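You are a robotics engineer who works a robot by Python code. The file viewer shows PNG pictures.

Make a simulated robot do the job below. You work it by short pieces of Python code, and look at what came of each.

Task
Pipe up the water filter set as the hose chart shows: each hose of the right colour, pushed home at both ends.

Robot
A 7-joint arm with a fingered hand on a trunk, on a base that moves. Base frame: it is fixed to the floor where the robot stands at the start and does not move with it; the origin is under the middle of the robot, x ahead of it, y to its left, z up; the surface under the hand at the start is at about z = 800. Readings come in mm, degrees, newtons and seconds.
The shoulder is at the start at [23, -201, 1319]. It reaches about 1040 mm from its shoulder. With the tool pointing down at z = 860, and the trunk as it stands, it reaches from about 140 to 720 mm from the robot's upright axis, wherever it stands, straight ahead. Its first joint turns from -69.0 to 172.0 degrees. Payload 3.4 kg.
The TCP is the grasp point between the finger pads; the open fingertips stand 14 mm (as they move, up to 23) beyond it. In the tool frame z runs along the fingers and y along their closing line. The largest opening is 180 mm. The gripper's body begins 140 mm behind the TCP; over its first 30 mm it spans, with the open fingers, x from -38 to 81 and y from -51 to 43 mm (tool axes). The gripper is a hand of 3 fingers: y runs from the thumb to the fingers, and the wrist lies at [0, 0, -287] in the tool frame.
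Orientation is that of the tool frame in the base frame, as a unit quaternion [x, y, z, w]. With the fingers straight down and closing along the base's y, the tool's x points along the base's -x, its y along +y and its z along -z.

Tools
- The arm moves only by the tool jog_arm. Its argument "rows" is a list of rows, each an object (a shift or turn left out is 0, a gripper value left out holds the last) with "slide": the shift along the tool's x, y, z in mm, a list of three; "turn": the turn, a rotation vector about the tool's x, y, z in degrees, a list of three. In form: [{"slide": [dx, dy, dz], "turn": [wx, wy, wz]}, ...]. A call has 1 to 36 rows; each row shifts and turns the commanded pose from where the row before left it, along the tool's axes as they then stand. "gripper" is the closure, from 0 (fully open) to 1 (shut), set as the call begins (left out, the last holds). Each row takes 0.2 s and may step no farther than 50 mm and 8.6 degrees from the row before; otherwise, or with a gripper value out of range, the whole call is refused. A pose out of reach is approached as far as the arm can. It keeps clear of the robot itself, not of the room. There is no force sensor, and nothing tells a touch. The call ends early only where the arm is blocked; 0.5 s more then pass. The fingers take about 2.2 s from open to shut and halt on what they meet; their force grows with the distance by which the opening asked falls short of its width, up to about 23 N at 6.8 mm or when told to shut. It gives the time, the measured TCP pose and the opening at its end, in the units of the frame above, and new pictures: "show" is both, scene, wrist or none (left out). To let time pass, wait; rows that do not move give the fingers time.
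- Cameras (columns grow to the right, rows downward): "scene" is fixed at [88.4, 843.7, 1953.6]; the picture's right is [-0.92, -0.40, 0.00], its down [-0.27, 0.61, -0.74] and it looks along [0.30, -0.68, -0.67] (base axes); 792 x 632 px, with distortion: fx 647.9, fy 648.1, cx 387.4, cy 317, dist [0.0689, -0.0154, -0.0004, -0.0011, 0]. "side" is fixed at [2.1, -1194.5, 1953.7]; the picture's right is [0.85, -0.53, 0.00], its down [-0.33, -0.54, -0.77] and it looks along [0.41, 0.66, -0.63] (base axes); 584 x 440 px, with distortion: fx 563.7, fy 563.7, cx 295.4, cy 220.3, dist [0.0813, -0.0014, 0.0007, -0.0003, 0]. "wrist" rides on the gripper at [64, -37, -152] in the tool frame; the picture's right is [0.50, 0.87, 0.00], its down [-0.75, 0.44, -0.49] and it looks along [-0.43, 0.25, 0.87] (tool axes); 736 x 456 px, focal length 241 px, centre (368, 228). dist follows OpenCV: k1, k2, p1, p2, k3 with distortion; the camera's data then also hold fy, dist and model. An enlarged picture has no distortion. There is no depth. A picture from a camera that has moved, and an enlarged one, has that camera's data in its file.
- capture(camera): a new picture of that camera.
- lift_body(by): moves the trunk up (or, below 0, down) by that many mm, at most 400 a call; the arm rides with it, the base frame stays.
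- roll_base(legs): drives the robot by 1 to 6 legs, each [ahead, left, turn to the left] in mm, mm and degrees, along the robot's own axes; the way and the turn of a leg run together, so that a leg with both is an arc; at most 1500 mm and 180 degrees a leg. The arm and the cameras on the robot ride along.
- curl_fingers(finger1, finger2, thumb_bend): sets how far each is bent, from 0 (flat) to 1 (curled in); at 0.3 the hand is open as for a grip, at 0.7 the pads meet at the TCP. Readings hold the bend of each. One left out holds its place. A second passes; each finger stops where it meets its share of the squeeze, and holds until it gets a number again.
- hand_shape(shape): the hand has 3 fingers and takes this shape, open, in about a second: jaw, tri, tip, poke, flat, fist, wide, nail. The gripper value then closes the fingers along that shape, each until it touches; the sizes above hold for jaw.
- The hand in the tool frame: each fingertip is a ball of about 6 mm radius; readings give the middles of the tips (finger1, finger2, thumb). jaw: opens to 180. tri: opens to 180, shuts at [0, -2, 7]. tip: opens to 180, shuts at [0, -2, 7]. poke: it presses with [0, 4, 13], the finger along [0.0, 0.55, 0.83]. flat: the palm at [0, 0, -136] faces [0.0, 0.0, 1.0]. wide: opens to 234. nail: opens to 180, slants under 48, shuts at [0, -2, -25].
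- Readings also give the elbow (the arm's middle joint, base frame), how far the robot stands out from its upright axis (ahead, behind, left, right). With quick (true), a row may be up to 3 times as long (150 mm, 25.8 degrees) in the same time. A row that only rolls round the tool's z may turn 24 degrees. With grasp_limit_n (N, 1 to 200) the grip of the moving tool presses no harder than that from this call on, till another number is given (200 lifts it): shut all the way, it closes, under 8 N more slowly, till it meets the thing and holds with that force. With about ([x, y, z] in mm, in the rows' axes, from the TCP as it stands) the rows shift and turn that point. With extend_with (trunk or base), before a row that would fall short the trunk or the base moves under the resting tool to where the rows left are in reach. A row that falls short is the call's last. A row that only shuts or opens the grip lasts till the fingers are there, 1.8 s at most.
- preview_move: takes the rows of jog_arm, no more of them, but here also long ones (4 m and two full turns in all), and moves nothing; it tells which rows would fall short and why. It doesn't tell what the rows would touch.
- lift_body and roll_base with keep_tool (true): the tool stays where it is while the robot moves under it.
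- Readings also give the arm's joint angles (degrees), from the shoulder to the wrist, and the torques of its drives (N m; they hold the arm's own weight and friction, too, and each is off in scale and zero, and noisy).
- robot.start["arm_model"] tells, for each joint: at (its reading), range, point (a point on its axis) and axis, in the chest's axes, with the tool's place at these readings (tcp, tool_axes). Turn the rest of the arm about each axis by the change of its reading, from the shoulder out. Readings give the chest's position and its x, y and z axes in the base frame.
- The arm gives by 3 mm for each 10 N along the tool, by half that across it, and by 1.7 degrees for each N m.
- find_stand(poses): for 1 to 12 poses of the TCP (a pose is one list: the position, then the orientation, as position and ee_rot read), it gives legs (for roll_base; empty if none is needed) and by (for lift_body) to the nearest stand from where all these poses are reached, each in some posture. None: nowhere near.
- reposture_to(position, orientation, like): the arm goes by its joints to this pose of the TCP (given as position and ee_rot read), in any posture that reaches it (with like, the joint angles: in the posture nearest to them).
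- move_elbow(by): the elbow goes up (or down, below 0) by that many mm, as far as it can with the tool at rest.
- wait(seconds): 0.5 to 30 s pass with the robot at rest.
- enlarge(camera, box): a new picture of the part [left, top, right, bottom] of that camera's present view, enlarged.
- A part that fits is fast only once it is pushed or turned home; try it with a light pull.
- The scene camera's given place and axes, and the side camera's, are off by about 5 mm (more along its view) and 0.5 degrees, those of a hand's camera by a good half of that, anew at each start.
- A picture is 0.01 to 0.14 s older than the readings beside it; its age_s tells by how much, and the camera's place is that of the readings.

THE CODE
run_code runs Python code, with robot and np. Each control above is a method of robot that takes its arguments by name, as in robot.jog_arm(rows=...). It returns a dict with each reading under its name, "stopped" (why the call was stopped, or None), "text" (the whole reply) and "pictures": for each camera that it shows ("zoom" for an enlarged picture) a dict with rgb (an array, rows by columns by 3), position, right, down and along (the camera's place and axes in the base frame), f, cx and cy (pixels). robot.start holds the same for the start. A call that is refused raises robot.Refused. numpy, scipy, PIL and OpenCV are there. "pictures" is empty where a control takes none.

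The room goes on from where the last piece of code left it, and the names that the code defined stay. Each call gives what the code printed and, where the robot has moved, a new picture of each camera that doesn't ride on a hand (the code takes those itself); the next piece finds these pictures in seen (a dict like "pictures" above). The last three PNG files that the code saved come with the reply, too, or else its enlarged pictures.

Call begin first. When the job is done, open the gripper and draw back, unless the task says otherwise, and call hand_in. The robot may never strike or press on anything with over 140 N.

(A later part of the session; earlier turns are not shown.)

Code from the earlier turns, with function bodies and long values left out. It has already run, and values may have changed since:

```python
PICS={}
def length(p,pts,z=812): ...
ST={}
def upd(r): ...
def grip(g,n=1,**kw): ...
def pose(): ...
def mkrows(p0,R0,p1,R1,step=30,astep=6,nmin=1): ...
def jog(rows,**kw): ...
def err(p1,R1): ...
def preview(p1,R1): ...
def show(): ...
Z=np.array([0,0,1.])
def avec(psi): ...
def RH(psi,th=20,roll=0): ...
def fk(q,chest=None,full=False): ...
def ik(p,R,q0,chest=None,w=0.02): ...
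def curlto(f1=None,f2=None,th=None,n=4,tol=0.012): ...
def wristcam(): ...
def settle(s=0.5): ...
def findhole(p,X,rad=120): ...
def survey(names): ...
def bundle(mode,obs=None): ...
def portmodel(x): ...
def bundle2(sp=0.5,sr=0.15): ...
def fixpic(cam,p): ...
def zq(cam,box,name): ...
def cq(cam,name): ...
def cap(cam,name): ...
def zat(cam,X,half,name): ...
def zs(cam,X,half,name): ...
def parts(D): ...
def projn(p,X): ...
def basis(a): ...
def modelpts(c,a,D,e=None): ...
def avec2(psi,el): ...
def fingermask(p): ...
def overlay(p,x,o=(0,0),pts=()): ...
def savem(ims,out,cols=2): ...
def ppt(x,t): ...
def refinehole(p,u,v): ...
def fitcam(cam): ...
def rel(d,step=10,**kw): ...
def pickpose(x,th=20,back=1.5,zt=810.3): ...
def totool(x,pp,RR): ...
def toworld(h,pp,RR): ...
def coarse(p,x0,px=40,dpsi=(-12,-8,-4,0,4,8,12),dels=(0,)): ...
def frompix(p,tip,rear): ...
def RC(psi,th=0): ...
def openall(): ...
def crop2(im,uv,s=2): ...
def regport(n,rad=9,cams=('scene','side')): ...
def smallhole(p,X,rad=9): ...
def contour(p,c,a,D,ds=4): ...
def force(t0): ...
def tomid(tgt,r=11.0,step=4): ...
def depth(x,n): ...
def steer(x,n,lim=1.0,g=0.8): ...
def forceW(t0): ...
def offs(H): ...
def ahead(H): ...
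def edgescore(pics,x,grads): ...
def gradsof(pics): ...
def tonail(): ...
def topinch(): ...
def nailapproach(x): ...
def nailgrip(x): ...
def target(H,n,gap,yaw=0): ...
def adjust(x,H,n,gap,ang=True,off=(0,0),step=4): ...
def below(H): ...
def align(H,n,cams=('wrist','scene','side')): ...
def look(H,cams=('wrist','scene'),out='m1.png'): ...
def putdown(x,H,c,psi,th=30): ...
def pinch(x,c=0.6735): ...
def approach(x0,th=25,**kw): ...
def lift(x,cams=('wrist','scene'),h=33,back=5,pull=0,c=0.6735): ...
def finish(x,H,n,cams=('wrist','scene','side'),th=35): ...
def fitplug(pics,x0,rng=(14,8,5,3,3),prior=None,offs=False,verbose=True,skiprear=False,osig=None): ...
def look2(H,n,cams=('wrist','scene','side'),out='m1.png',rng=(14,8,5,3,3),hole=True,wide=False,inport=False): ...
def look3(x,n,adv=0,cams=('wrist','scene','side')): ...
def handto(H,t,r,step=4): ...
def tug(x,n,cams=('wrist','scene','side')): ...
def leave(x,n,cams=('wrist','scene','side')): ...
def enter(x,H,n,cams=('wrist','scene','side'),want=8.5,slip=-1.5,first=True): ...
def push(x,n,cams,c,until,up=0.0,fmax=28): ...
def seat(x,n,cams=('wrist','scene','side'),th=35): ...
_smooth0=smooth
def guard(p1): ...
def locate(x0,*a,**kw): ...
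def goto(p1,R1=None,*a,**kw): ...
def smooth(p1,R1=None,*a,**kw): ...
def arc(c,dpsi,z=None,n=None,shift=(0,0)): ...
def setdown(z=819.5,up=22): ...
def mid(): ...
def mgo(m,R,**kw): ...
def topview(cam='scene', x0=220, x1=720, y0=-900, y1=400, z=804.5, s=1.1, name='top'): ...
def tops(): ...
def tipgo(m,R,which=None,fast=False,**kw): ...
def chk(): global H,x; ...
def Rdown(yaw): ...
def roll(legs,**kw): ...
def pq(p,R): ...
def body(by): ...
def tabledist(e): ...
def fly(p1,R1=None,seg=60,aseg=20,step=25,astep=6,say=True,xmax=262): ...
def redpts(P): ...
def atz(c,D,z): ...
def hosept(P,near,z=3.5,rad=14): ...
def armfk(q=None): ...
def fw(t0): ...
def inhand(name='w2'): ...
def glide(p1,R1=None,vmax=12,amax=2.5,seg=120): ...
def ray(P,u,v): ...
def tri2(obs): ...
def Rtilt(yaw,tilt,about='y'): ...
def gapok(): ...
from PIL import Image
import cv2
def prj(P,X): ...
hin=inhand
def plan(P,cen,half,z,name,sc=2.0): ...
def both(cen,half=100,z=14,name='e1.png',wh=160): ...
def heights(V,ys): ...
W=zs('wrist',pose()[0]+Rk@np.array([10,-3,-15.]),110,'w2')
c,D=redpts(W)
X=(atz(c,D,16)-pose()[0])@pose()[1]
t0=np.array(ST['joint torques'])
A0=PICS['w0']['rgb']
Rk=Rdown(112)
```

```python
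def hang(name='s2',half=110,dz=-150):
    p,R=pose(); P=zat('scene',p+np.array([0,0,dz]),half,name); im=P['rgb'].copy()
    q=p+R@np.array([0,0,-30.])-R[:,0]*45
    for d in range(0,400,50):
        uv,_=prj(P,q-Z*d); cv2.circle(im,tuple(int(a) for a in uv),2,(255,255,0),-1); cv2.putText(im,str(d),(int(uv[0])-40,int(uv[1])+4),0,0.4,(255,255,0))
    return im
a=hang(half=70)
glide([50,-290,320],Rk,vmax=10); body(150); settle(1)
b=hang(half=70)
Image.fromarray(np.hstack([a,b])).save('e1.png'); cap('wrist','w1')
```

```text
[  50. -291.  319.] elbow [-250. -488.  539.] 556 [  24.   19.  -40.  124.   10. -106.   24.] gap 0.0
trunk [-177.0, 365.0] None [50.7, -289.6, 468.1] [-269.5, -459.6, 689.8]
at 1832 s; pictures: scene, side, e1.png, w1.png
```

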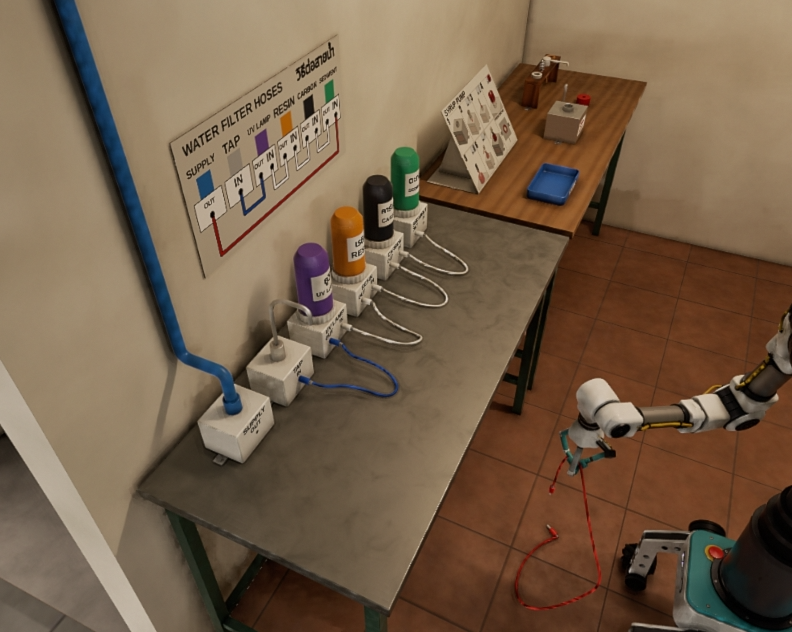

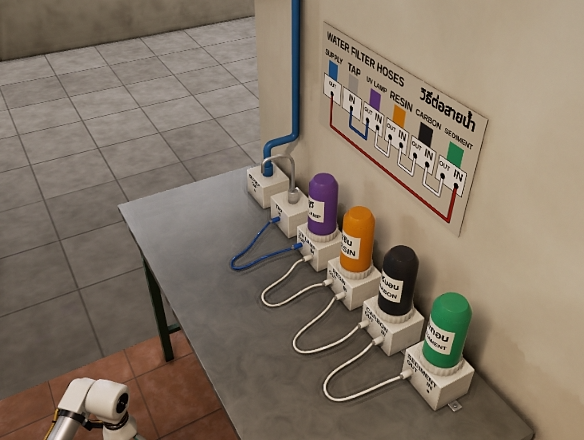

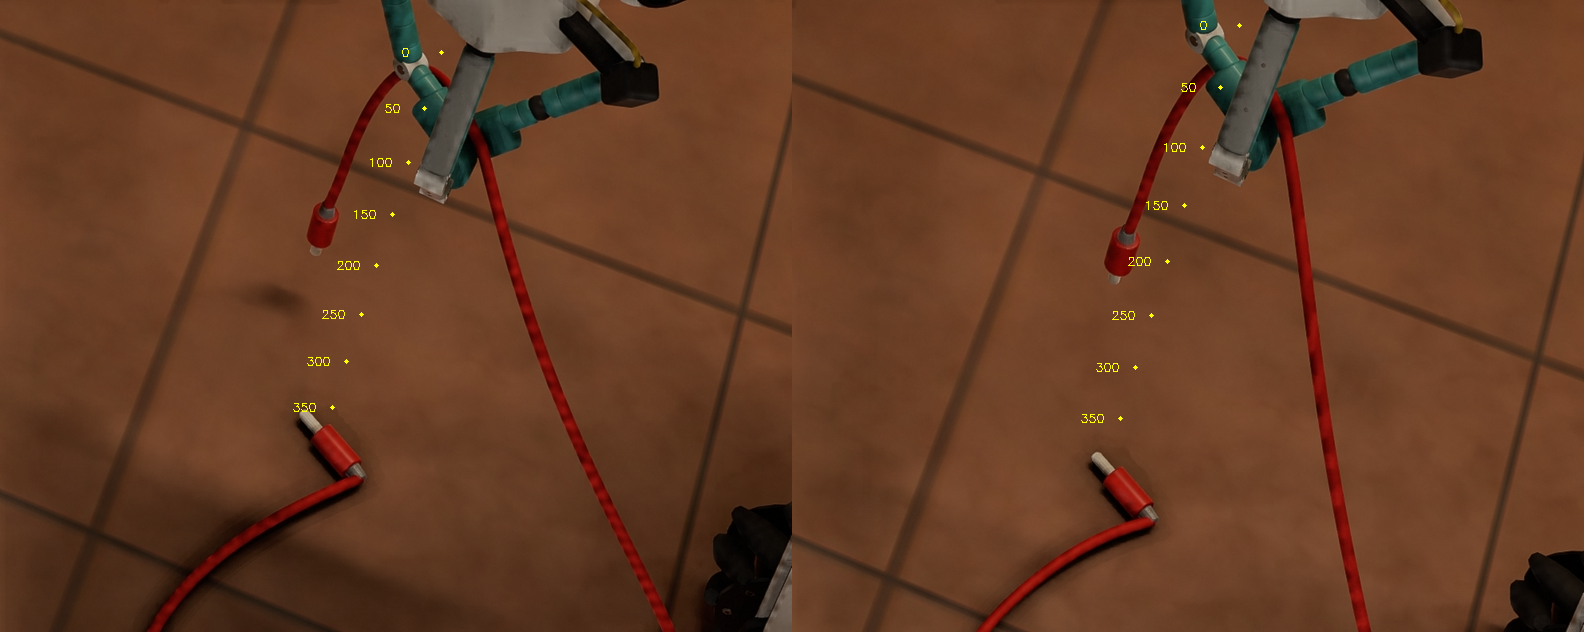

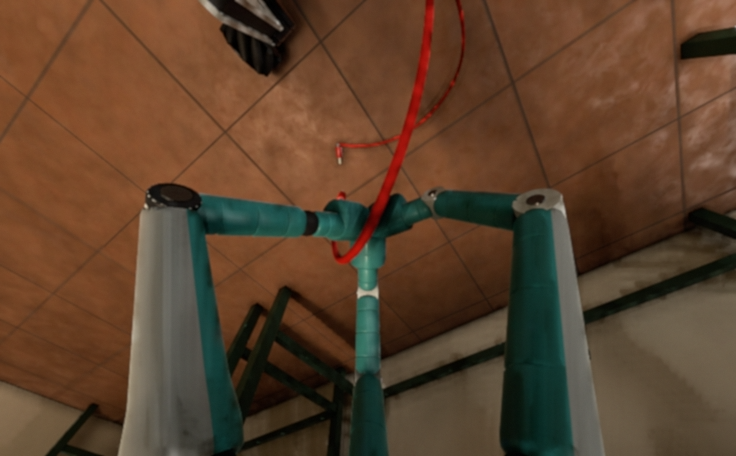

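```python
ims=[]
for by in (120,120,115):
    body(by); settle(0.5); ims.append(hang(half=80)[:,150:650])
Image.fromarray(np.hstack(ims)).save('e1.png'); cap('wrist','w1'); print(ST['joint angles'],ST['finger_gap'],ST['chest position'])
```

```text
trunk [-297.0, 245.0] None [50.2, -290.3, 587.7] [-278.8, -437.2, 813.8]
trunk [-417.0, 125.0] None [49.9, -289.6, 708.7] [-284.4, -423.3, 936.1]
trunk [-532.0, 10.0] None [50.4, -289.9, 824.3] [-289.1, -408.5, 1052.3]
[9.9, 6.1, -29.4, 99.3, 9.9, -104.5, 9.4] 0.0 [-401.3, -186.3, 1425.3]
at 1842 s; pictures: scene, side, e1.png, w1.png
```

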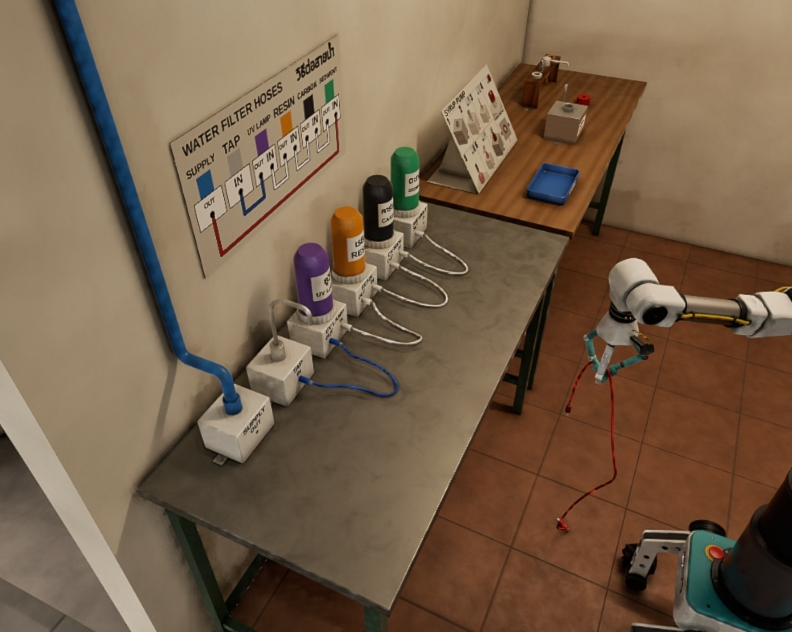

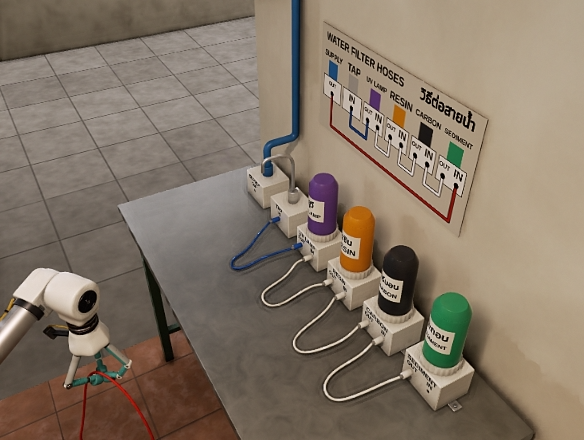

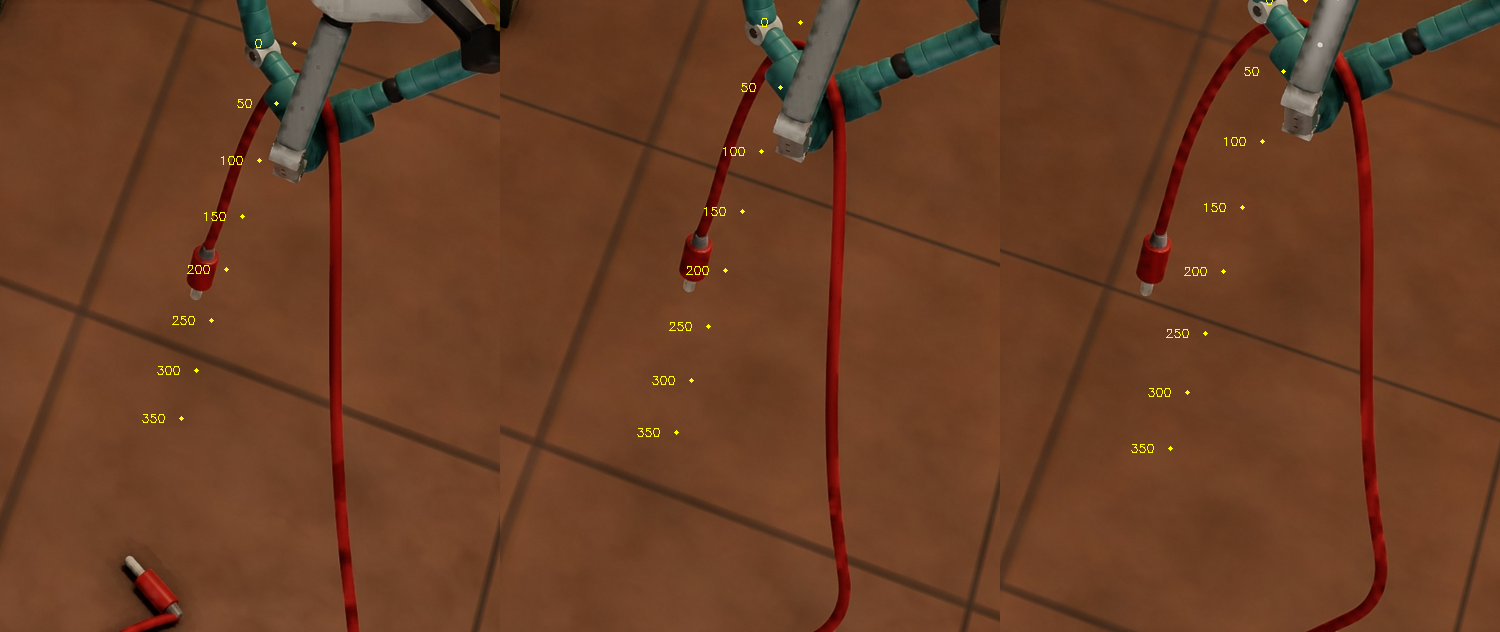

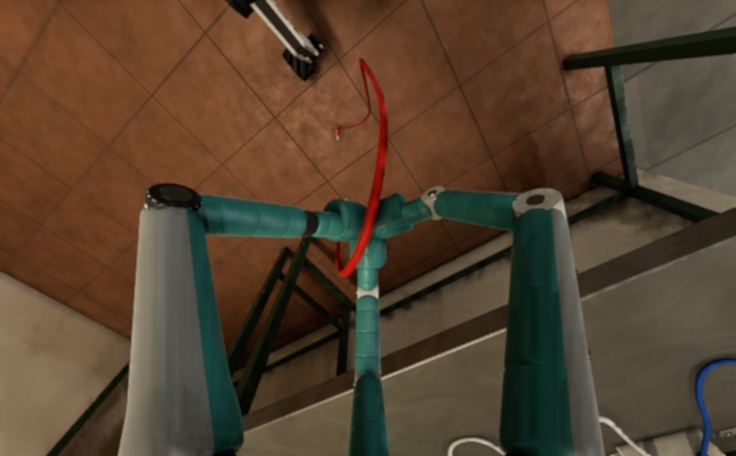

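```python
for q,yaw,t in (([110,-260,1100],100,-20),([120,-240,1400],95,-30),([120,-220,1750],90,-30),([120,-220,1750],90,-40),([120,-220,1750],90,-50),([120,-220,1800],90,-50)):
    r=preview(np.array(q,float),Rtilt(yaw,t,'x')); print(q,t,r['text'][:330].replace('\n',' '))
```

```text
[110, -260, 1100] -20 every row is in reach fingertips at the last pose, as now bent (base frame): [[104.0, -256.0, 1124.0], [105.0, -264.0, 1123.0], [98.0, -261.0, 1122.0]]
[120, -240, 1400] -30 every row is in reach fingertips at the last pose, as now bent (base frame): [[111.0, -235.0, 1422.0], [111.0, -243.0, 1422.0], [105.0, -240.0, 1420.0]]
[120, -220, 1750] -30 every row is in reach fingertips at the last pose, as now bent (base frame): [[112.0, -215.0, 1773.0], [111.0, -223.0, 1772.0], [106.0, -218.0, 1770.0]]
[120, -220, 1750] -40 every row is in reach fingertips at the last pose, as now bent (base frame): [[109.0, -215.0, 1770.0], [108.0, -223.0, 1770.0], [103.0, -219.0, 1767.0]]
[120, -220, 1750] -50 every row is in reach fingertips at the last pose, as now bent (base frame): [[105.0, -214.0, 1768.0], [104.0, -222.0, 1767.0], [100.0, -218.0, 1763.0]]
[120, -220, 1800] -50 every row is in reach fingertips at the last pose, as now bent (base frame): [[105.0, -214.0, 1818.0], [104.0, -222.0, 1817.0], [100.0, -218.0, 1813.0]]
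at 1846 s; pictures: scene, side
```

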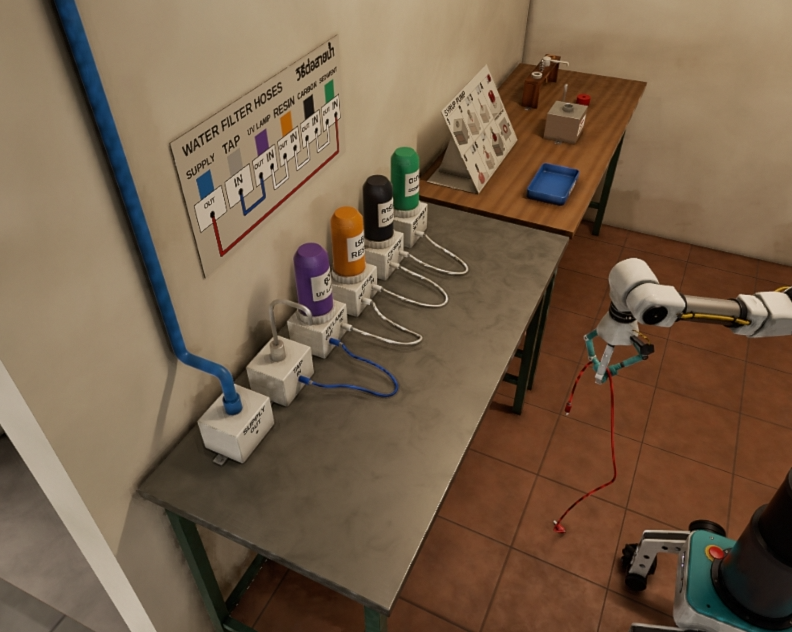

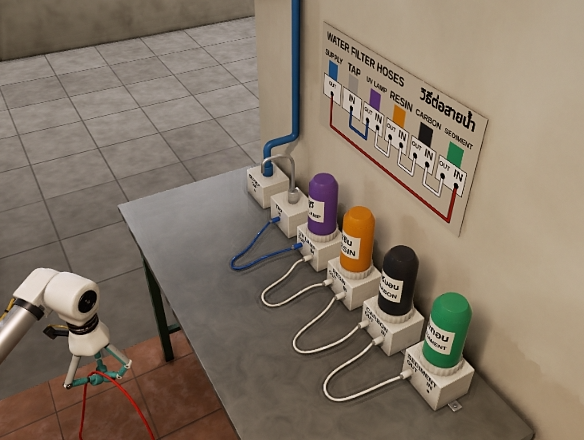

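```python
glide([90,-270,1080],Rtilt(102,-12,'x'),vmax=14,seg=300); settle(0.5); a=hang(half=100)[:,150:650]
glide([110,-250,1330],Rtilt(96,-22,'x'),vmax=14,seg=300); settle(0.5); b=hang(half=110)[:,150:650]
Image.fromarray(np.hstack([a,b])).save('e1.png'); cap('wrist','w1')
```

```text
[  90. -268. 1080.] elbow [-130. -568. 1202.] 555 [  45.   32.  -54.  129.   52. -112.   61.] gap 0.0
[ 112. -249. 1330.] elbow [ -71. -600. 1494.] 764 [ 101.   39.  -75.  129.   88. -100.   83.] gap 0.0
at 1863 s; pictures: scene, side, e1.png, w1.png
```

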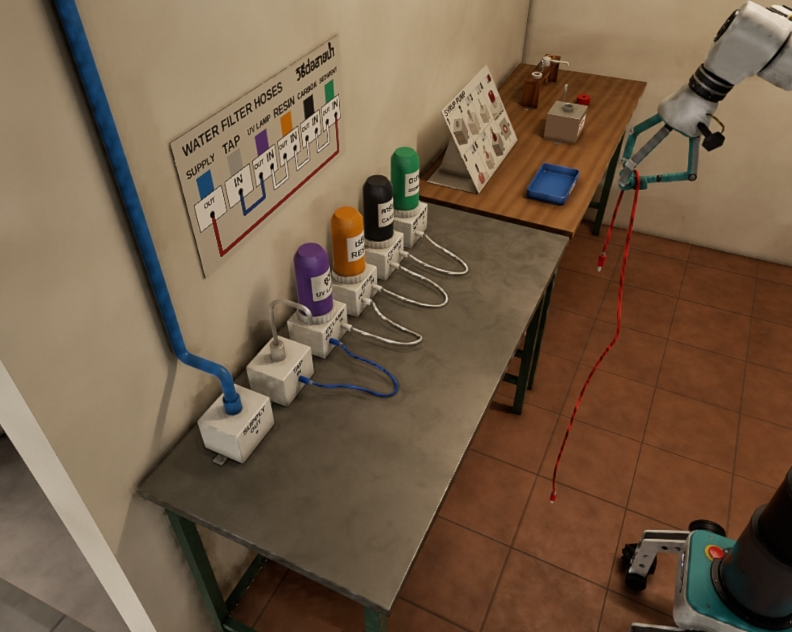

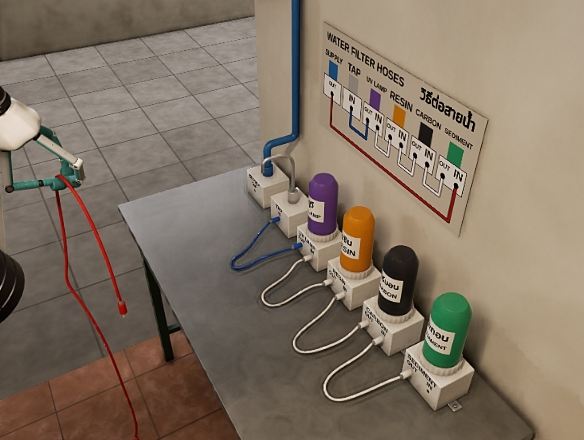

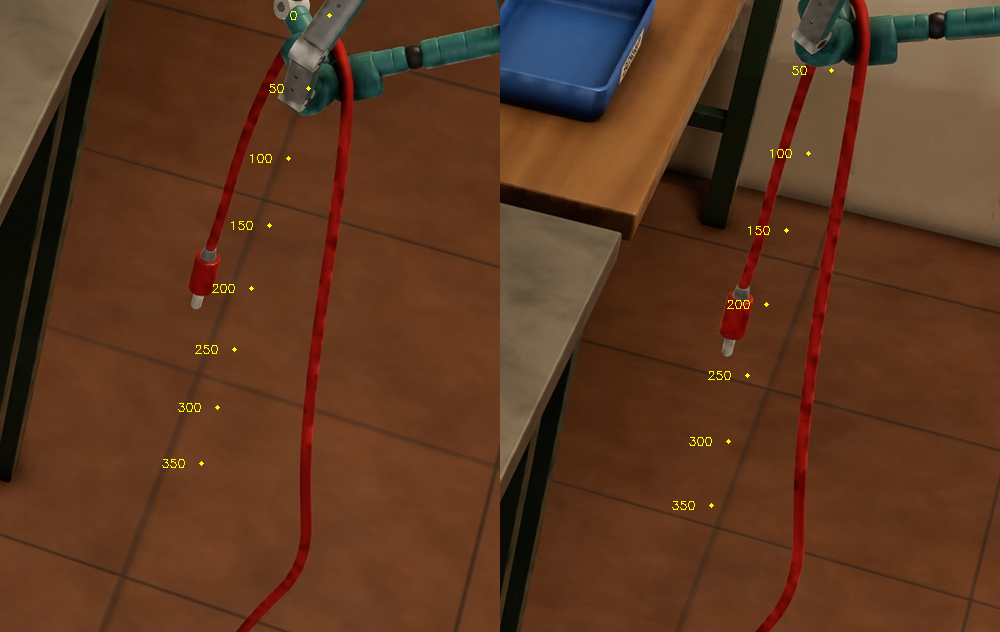

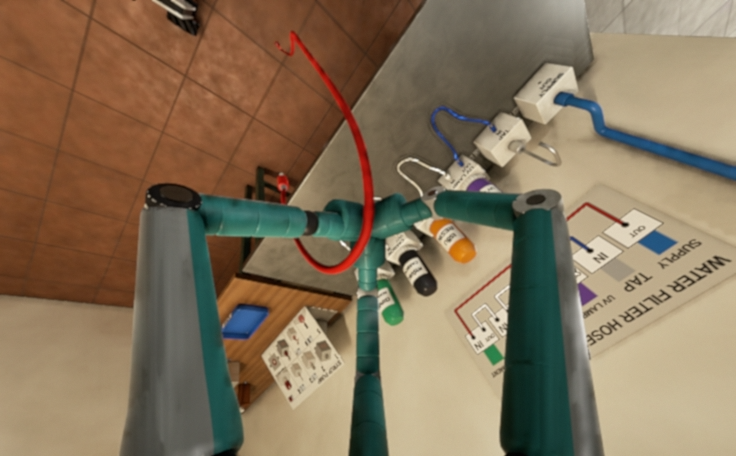

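```python
glide([130,-220,1750],Rtilt(90,-32,'x'),vmax=14,seg=240); settle(1.0)
p,R=pose(); print(ST['joint angles'])
a=zs('scene',p-Z*880,70,'s2'); b=zs('side',p-Z*880,70,'s3'); cap('wrist','w1')
```

```text
[ 129. -219. 1749.] elbow [-187. -444. 1751.] 1049 [ 149.   14.  -88.   67.  111. -108.   57.] gap 0.0
[148.7, 13.9, -87.9, 66.7, 111.1, -107.6, 57.1]
at 1874 s; pictures: scene, side, s2.png, s3.png, w1.png
```

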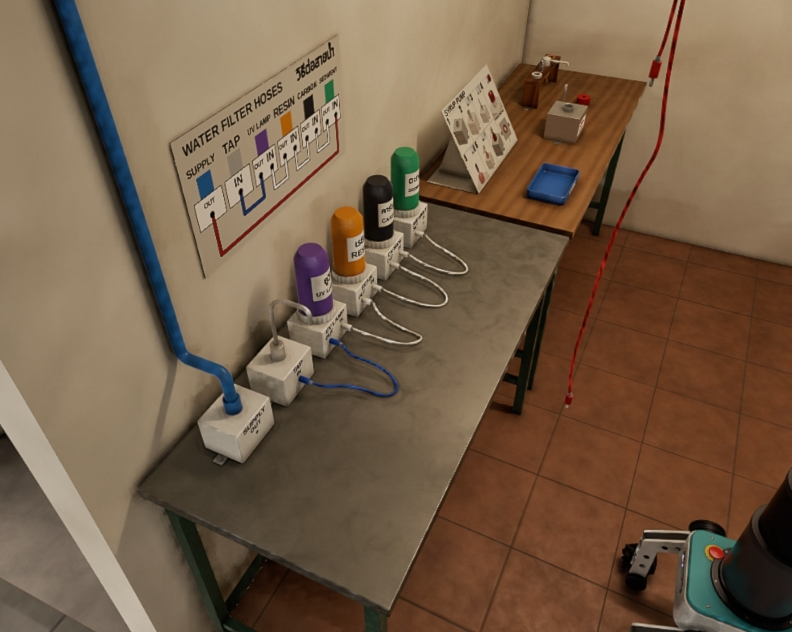

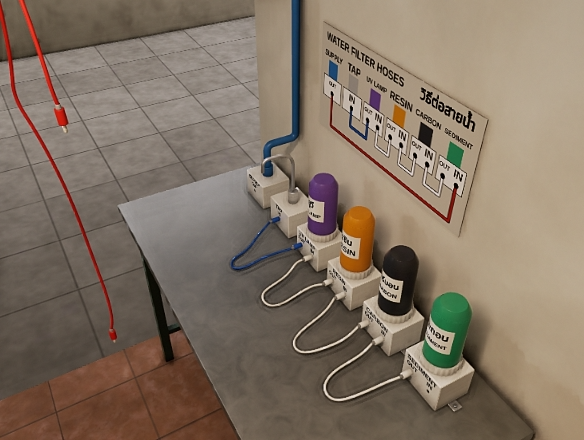

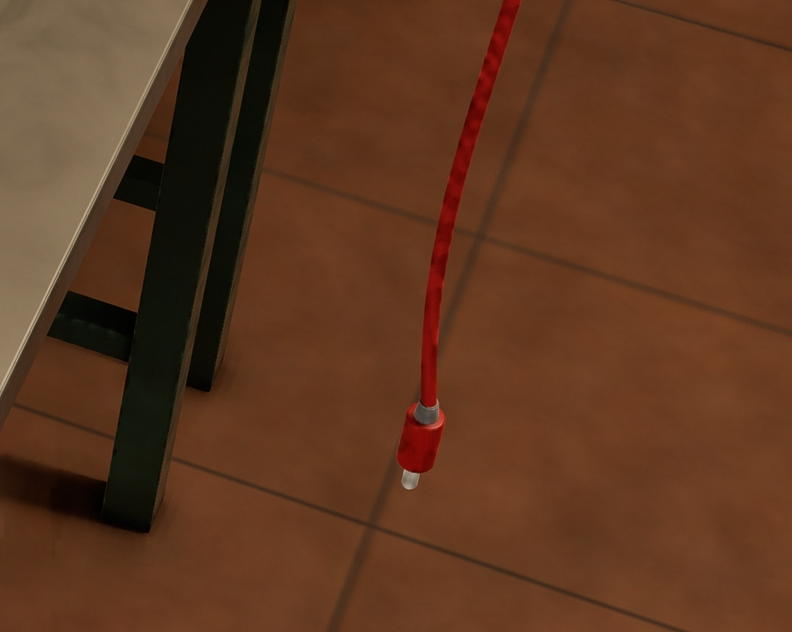

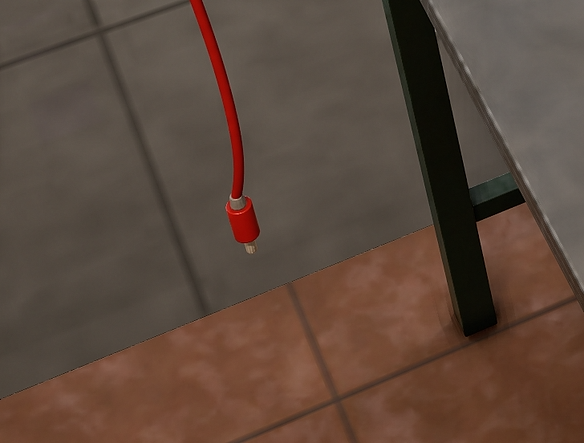

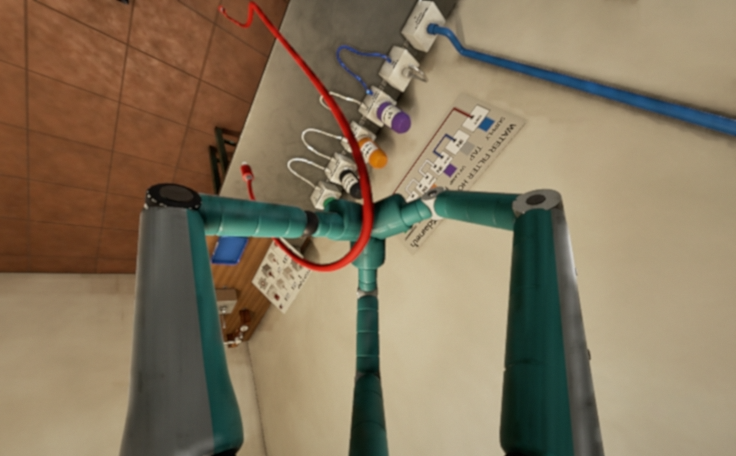

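```python
T1=tri2([(PICS['s2'],409,487),(PICS['s3'],251,253)]); print(T1,T1-pose()[0])
T2=tri2([(seen['scene'],650,85),(seen['side'],66,132)]); print(T2,T2-pose()[0])
print(ST['robot x, y, heading'],ST['stands out'])
from scipy.spatial.transform import Rotation as Rot
def ps(q,R): return list(map(float,q))+Rot.from_matrix(R).as_quat().tolist()
print(robot.find_stand(poses=[ps([560,200,1720],Rtilt(90,-40,'x')),ps([560,0,1500],Rtilt(90,-30,'x')),ps([550,-480,860],Rdown(90))])['text'][:600])
```

```text
[ 106.97 -181.41  816.03] [ -21.83   37.59 -933.17]
[ 106.83 -349.21 1501.1 ] [ -21.97 -130.21 -248.1 ]
[-407.0, -181.6, 0.4] [548.0, 287.0, 266.0, 340.0]
legs: [[525.0, 300.0, 0.0], [0.0, 0.0, 15.0]]
by: 0.0
at 1874 s; pictures: scene, side
```

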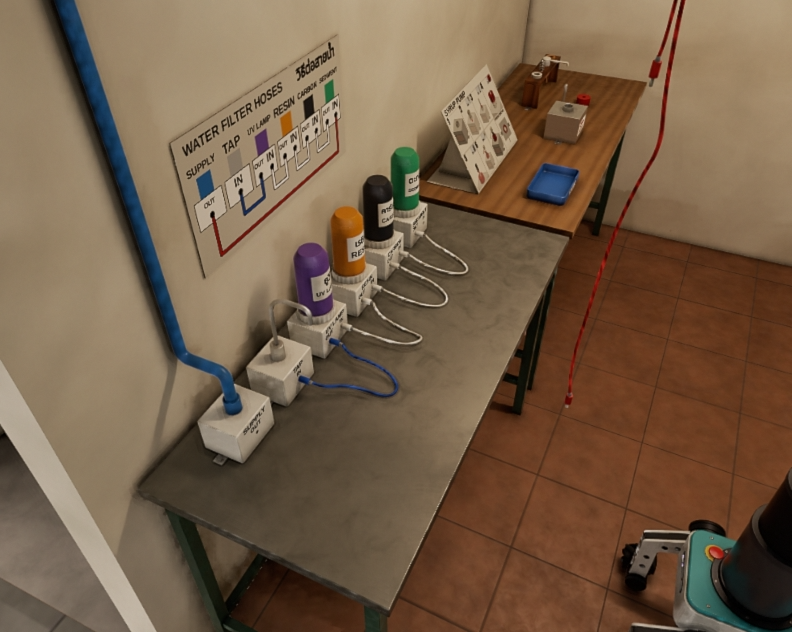

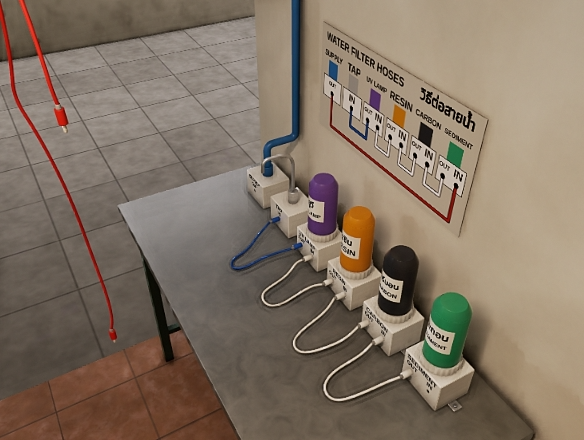

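```python
glide([110,-120,1785],Rtilt(90,-46,'x'),vmax=10,seg=240); settle(0.5)
roll([[0,182,0]]); settle(1.0)
roll([[200,0,0]]); settle(1.0); print(ST['finger_gap'],ST['stands out']); cap('wrist','w1')
```

```text
[ 113. -121. 1785.] elbow [-211. -394. 1769.] 1077 [ 153.    6.  -88.   70.  104. -100.   66.] gap 0.0
base [-408.7, -8.0, 0.4] stopped None tcp [110.9, 26.1, 1787.1]
base [-205.5, -15.0, 0.6] stopped None tcp [311.5, -18.5, 1787.1]
0.0 [518.0, 284.0, 268.0, 295.0]
at 1886 s; pictures: scene, side, w1.png
```

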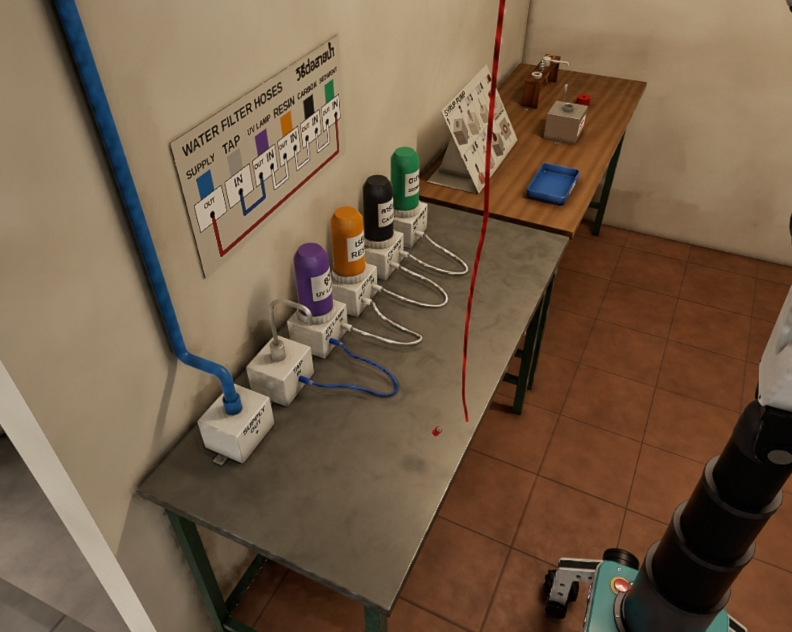

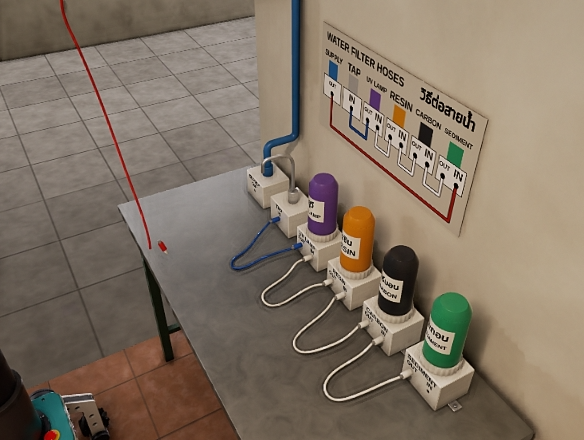

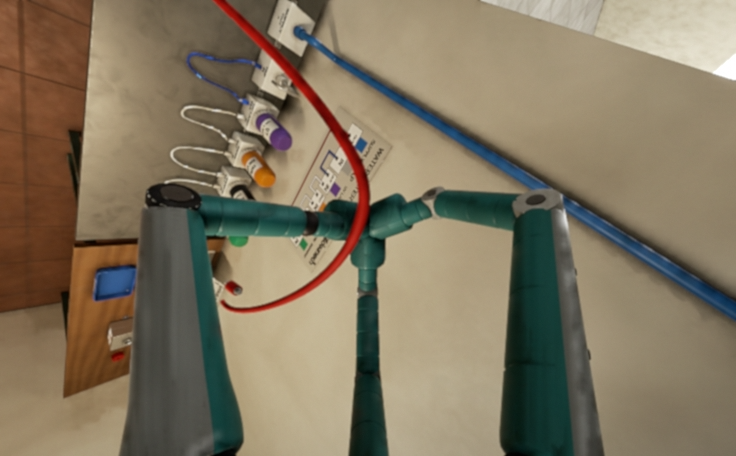

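```python
settle(4.0); print(ST['position'],ST['joint angles'],ST['finger_gap'],ST['ee_rot']); cap('wrist','w1')
```

```text
[320.2, -1.6, 1789.1] [152.8, 0.0, -86.6, 63.5, 102.7, -101.3, 66.4] 0.0 [0.668, 0.632, 0.288, 0.266]
at 1894 s; pictures: scene, side, w1.png
```

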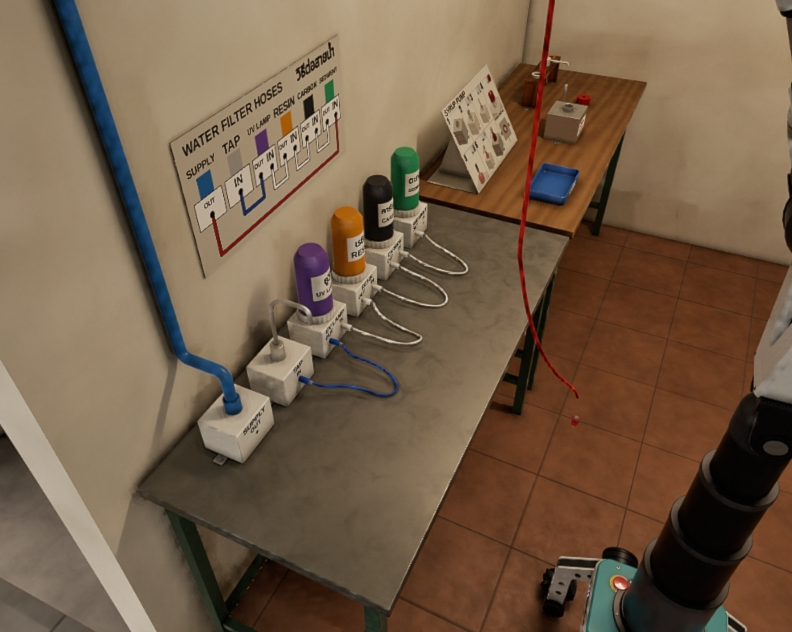

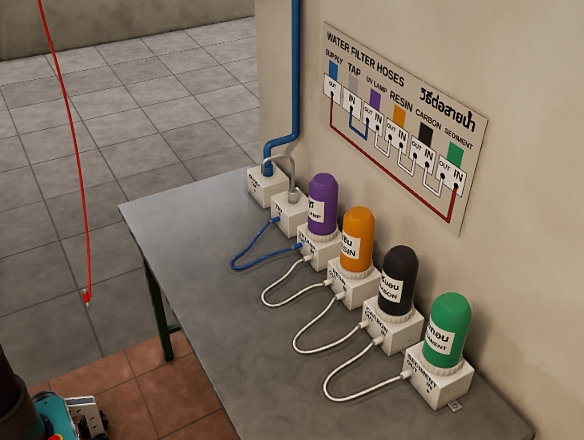

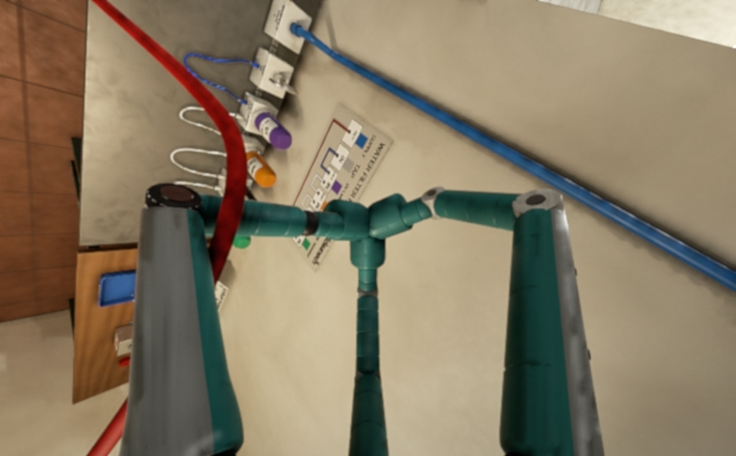

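```python
for i in range(5):
    settle(0.5); print(ST['t'],ST['position'],ST['joint angles'],ST['chest position'],ST['robot x, y, heading'])
cap('wrist','w1')
```

```text
1897.6 [337.3, -110.9, 1787.4] [152.4, 4.0, -86.6, 66.3, 103.4, -101.1, 65.7] [-183.4, -150.1, 1424.3] [-199.7, -24.0, -0.3]
1898.2 [291.2, 182.7, 1779.5] [153.1, 8.9, -86.7, 74.1, 103.6, -100.2, 66.7] [-218.0, 107.9, 1424.1] [-219.8, -5.5, -0.4]
1898.8 [350.0, -126.4, 1787.7] [152.3, 2.3, -86.8, 65.0, 103.4, -100.9, 65.6] [-172.6, -162.8, 1426.0] [-191.9, -17.2, -0.9]
1899.4 [286.0, 204.9, 1776.3] [153.6, 6.7, -86.6, 72.8, 103.8, -100.4, 66.9] [-220.8, 121.7, 1422.8] [-225.6, -2.3, -1.8]
1900.0 [364.2, -198.4, 1787.7] [151.5, 6.3, -87.1, 66.8, 103.1, -100.2, 65.3] [-167.1, -178.1, 1423.5] [-174.6, -26.0, -4.0]
at 1900 s; pictures: scene, side, w1.png
```

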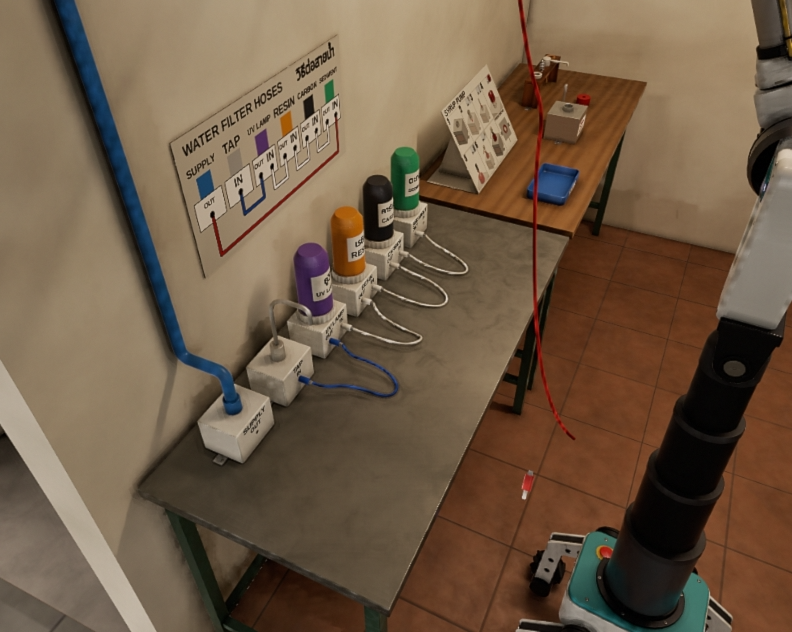

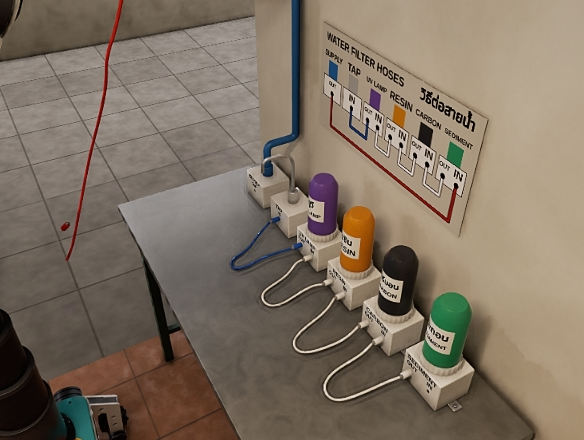

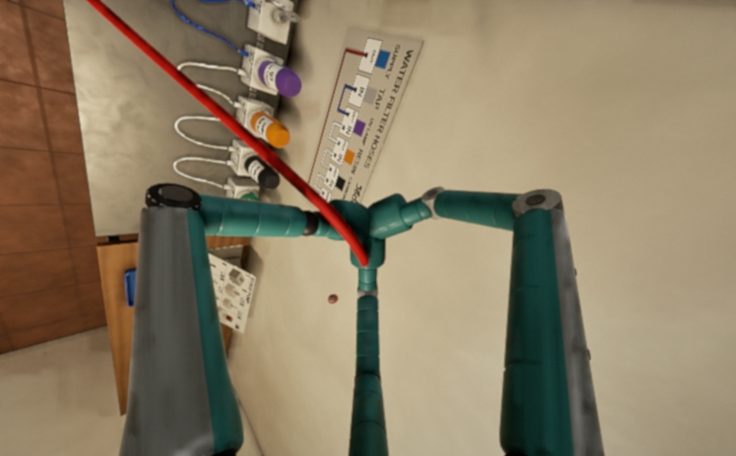

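```python
def sample(n=4):
    ys=[]
    for i in range(n):
        upd(robot.wait(seconds=0.5)); ys.append(ST['chest position'][1]); print(ST['t'],ST['position'],ST['chest position'],ST['robot x, y, heading'],ST['joint angles'][1],ST['joint angles'][3])
    return np.ptp(ys)
for k in range(4):
    left=400-(ST['trunk travel left (down, up)'][1]-10)
    if left<25: break
    try:
        r=robot.lift_body(by=-float(min(400,left))); upd(r); print('t',ST['t'],ST['trunk travel left (down, up)'],r['stopped'],ST['position'],ST['chest position'])
    except Exception as e:
        print('refused',e); break
amp=sample(4); print('ptp',amp)
if amp>80:
    p,R=pose(); d=R.T@np.array([-10,0,-30.])
    upd(robot.jog_arm(rows=[{'slide':d.tolist()}]*10)); print(ST['stopped'],ST['position']); print('ptp',sample(4))
cap('wrist','w1')
```

```text
t 1908.1 [-225.0, 318.0] None [315.8, -93.1, 1482.8] [-151.8, -100.8, 1115.5]
t 1909.5 [-164.0, 378.0] None [291.5, 166.6, 1413.7] [-138.5, 54.5, 1058.1]
t 1910.2 [-164.0, 378.0] the arm was blocked (arm near the robot's body); the commanded pose is now the measured one [328.3, 27.1, 1420.4] [-115.3, -66.9, 1059.1]
t 1911.1 [-161.0, 381.0] the arm was blocked (arm near the robot's body); the commanded pose is now the measured one [323.6, 45.2, 1423.4] [-108.3, -55.5, 1055.8]
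1911.6 [304.6, 52.1, 1416.5] [-128.1, 6.8, 1056.0] [-196.4, -5.9, 1.3] 13.5 84.6
1912.1 [319.2, 160.3, 1403.9] [-109.7, 31.3, 1057.3] [-190.7, 12.3, 1.2] 0.3 73.7
1912.6 [326.3, -11.0, 1412.2] [-115.0, -66.1, 1056.7] [-192.8, -14.6, 1.5] 9.0 80.1
1913.1 [310.5, 176.7, 1403.2] [-123.3, 74.8, 1053.4] [-196.8, 14.8, 0.9] 6.7 79.4
ptp 140.89999999999998
None [218.6, 59.4, 1114.9]
1916.5 [219.0, 140.1, 1106.7] [-117.6, 40.7, 1054.9] [-192.5, 7.8, 0.9] 11.3 134.0
1917.0 [218.5, 95.2, 1110.4] [-115.7, -20.2, 1054.5] [-193.0, -2.2, 1.2] 8.0 131.1
1917.5 [218.6, 76.6, 1113.4] [-116.2, -12.3, 1055.6] [-197.5, -4.4, 0.9] 13.2 135.4
1918.0 [216.3, 139.8, 1107.1] [-117.6, 33.6, 1054.2] [-193.2, 10.4, 1.2] 10.2 133.2
ptp 60.900000000000006
at 1918 s; pictures: scene, side, w1.png
```

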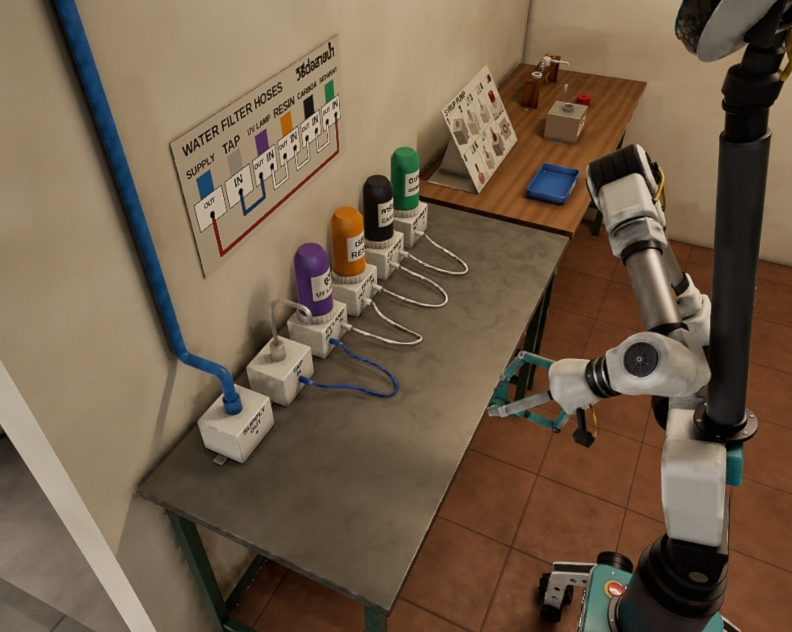

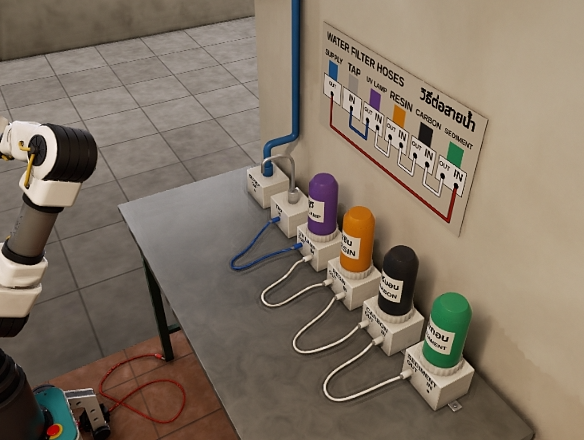

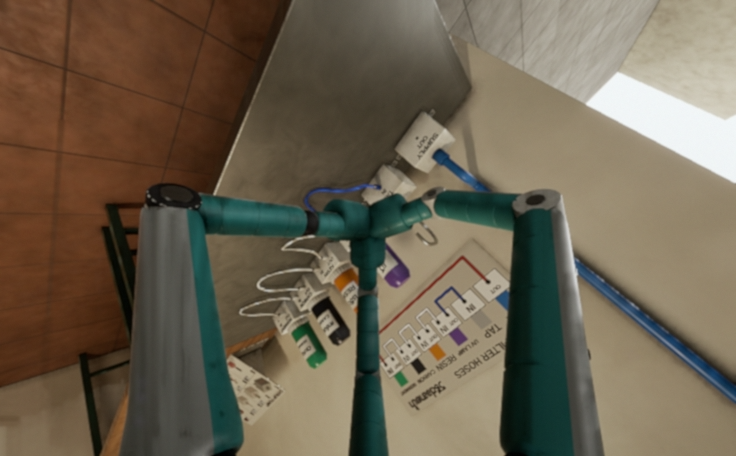

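```python
amp=sample(6); print('ptp',amp)
print(ST['joint angles'],ST['elbow'],ST['stands out'],ST['chest axes'])
```

```text
1918.5 [218.2, 82.8, 1111.9] [-116.0, -26.7, 1054.6] [-195.6, -3.4, 1.2] 9.0 132.0
1919.0 [218.2, 89.7, 1112.0] [-116.4, -0.9, 1055.6] [-195.6, -3.4, 1.3] 13.1 135.3
1919.5 [216.6, 132.7, 1108.7] [-117.7, 24.4, 1054.5] [-193.3, 8.8, 1.2] 9.4 132.5
1920.0 [220.1, 76.3, 1112.0] [-116.0, -26.6, 1054.9] [-194.7, -5.7, 1.0] 10.2 132.8
1920.5 [218.2, 104.6, 1110.1] [-117.1, 8.9, 1053.4] [-194.1, 0.5, 1.0] 12.6 134.9
1921.0 [216.6, 122.3, 1108.8] [-118.1, 13.1, 1056.3] [-195.9, 6.5, 1.1] 9.1 132.2
ptp 51.099999999999994
[160.6, 9.1, -78.1, 132.2, 106.6, -95.7, 123.2] [113.9, -223.7, 1374.2] [419.0, 288.0, 271.0, 303.0] [[0.9666, 0.0169, -0.2559], [-0.0189, 0.9998, -0.0053], [0.2557, 0.01, 0.9667]]
at 1921 s; pictures: scene, side
```

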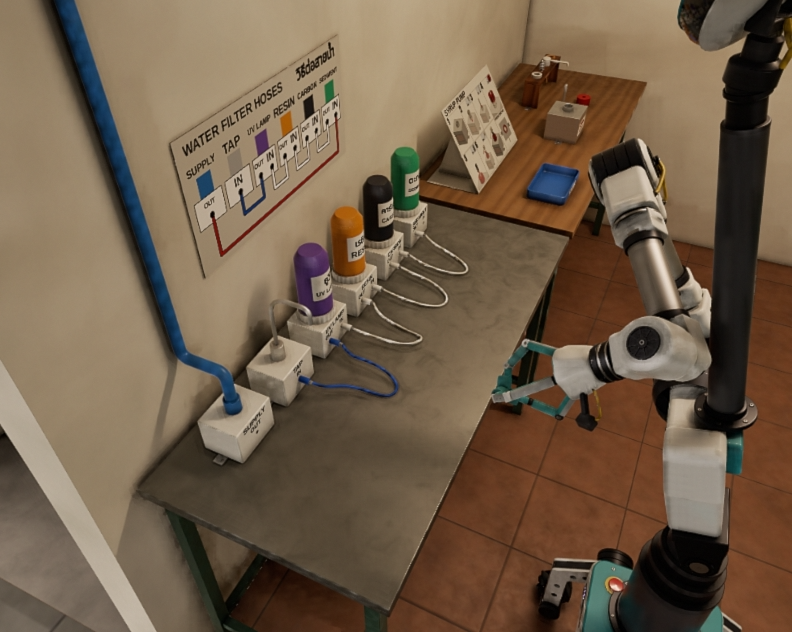

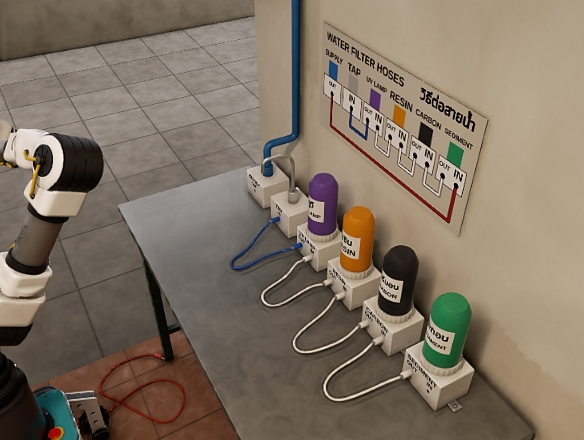

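```python
roll([[-250,0,0]])
p,R=pose()
for q,RR in (([20,-120,1000],Rtilt(95,-30,'x')),([40,-220,750],Rtilt(100,-10,'x'))):
    p,R=pose(); r=robot.jog_arm(rows=mkrows(p,R,np.array(q,float),RR,28,3)); upd(r); print(r['stopped'],ST['position'],ST['elbow'],ST['joint angles'])
print('ptp',sample(5))
```

```text
base [-445.5, -2.4, 1.0] stopped None tcp [-33.8, 101.9, 1111.4]
None [-12.9, 17.5, 1070.8] [-189.1, -338.9, 1377.6] [169.7, 25.9, -91.3, 143.7, 110.7, -78.8, 113.8]
None [-9.7, 13.2, 1065.3] [-191.5, -343.6, 1376.3] [169.8, 26.3, -92.7, 143.8, 110.9, -77.9, 112.9]
1932.1 [-9.8, 13.4, 1065.1] [-365.2, -5.7, 1056.6] [-445.5, -2.6, 1.3] 26.3 143.8
1932.6 [-9.8, 13.3, 1065.2] [-365.2, -5.7, 1056.6] [-445.5, -2.6, 1.3] 26.3 143.8
1933.1 [-9.8, 13.3, 1065.2] [-365.2, -5.7, 1056.6] [-445.5, -2.6, 1.3] 26.3 143.9
1933.7 [-9.8, 13.3, 1065.2] [-365.2, -5.7, 1056.6] [-445.5, -2.6, 1.3] 26.3 143.8
1934.2 [-9.8, 13.3, 1065.2] [-365.2, -5.7, 1056.6] [-445.5, -2.6, 1.3] 26.3 143.8
ptp 0.0
at 1934 s; pictures: scene, side
```

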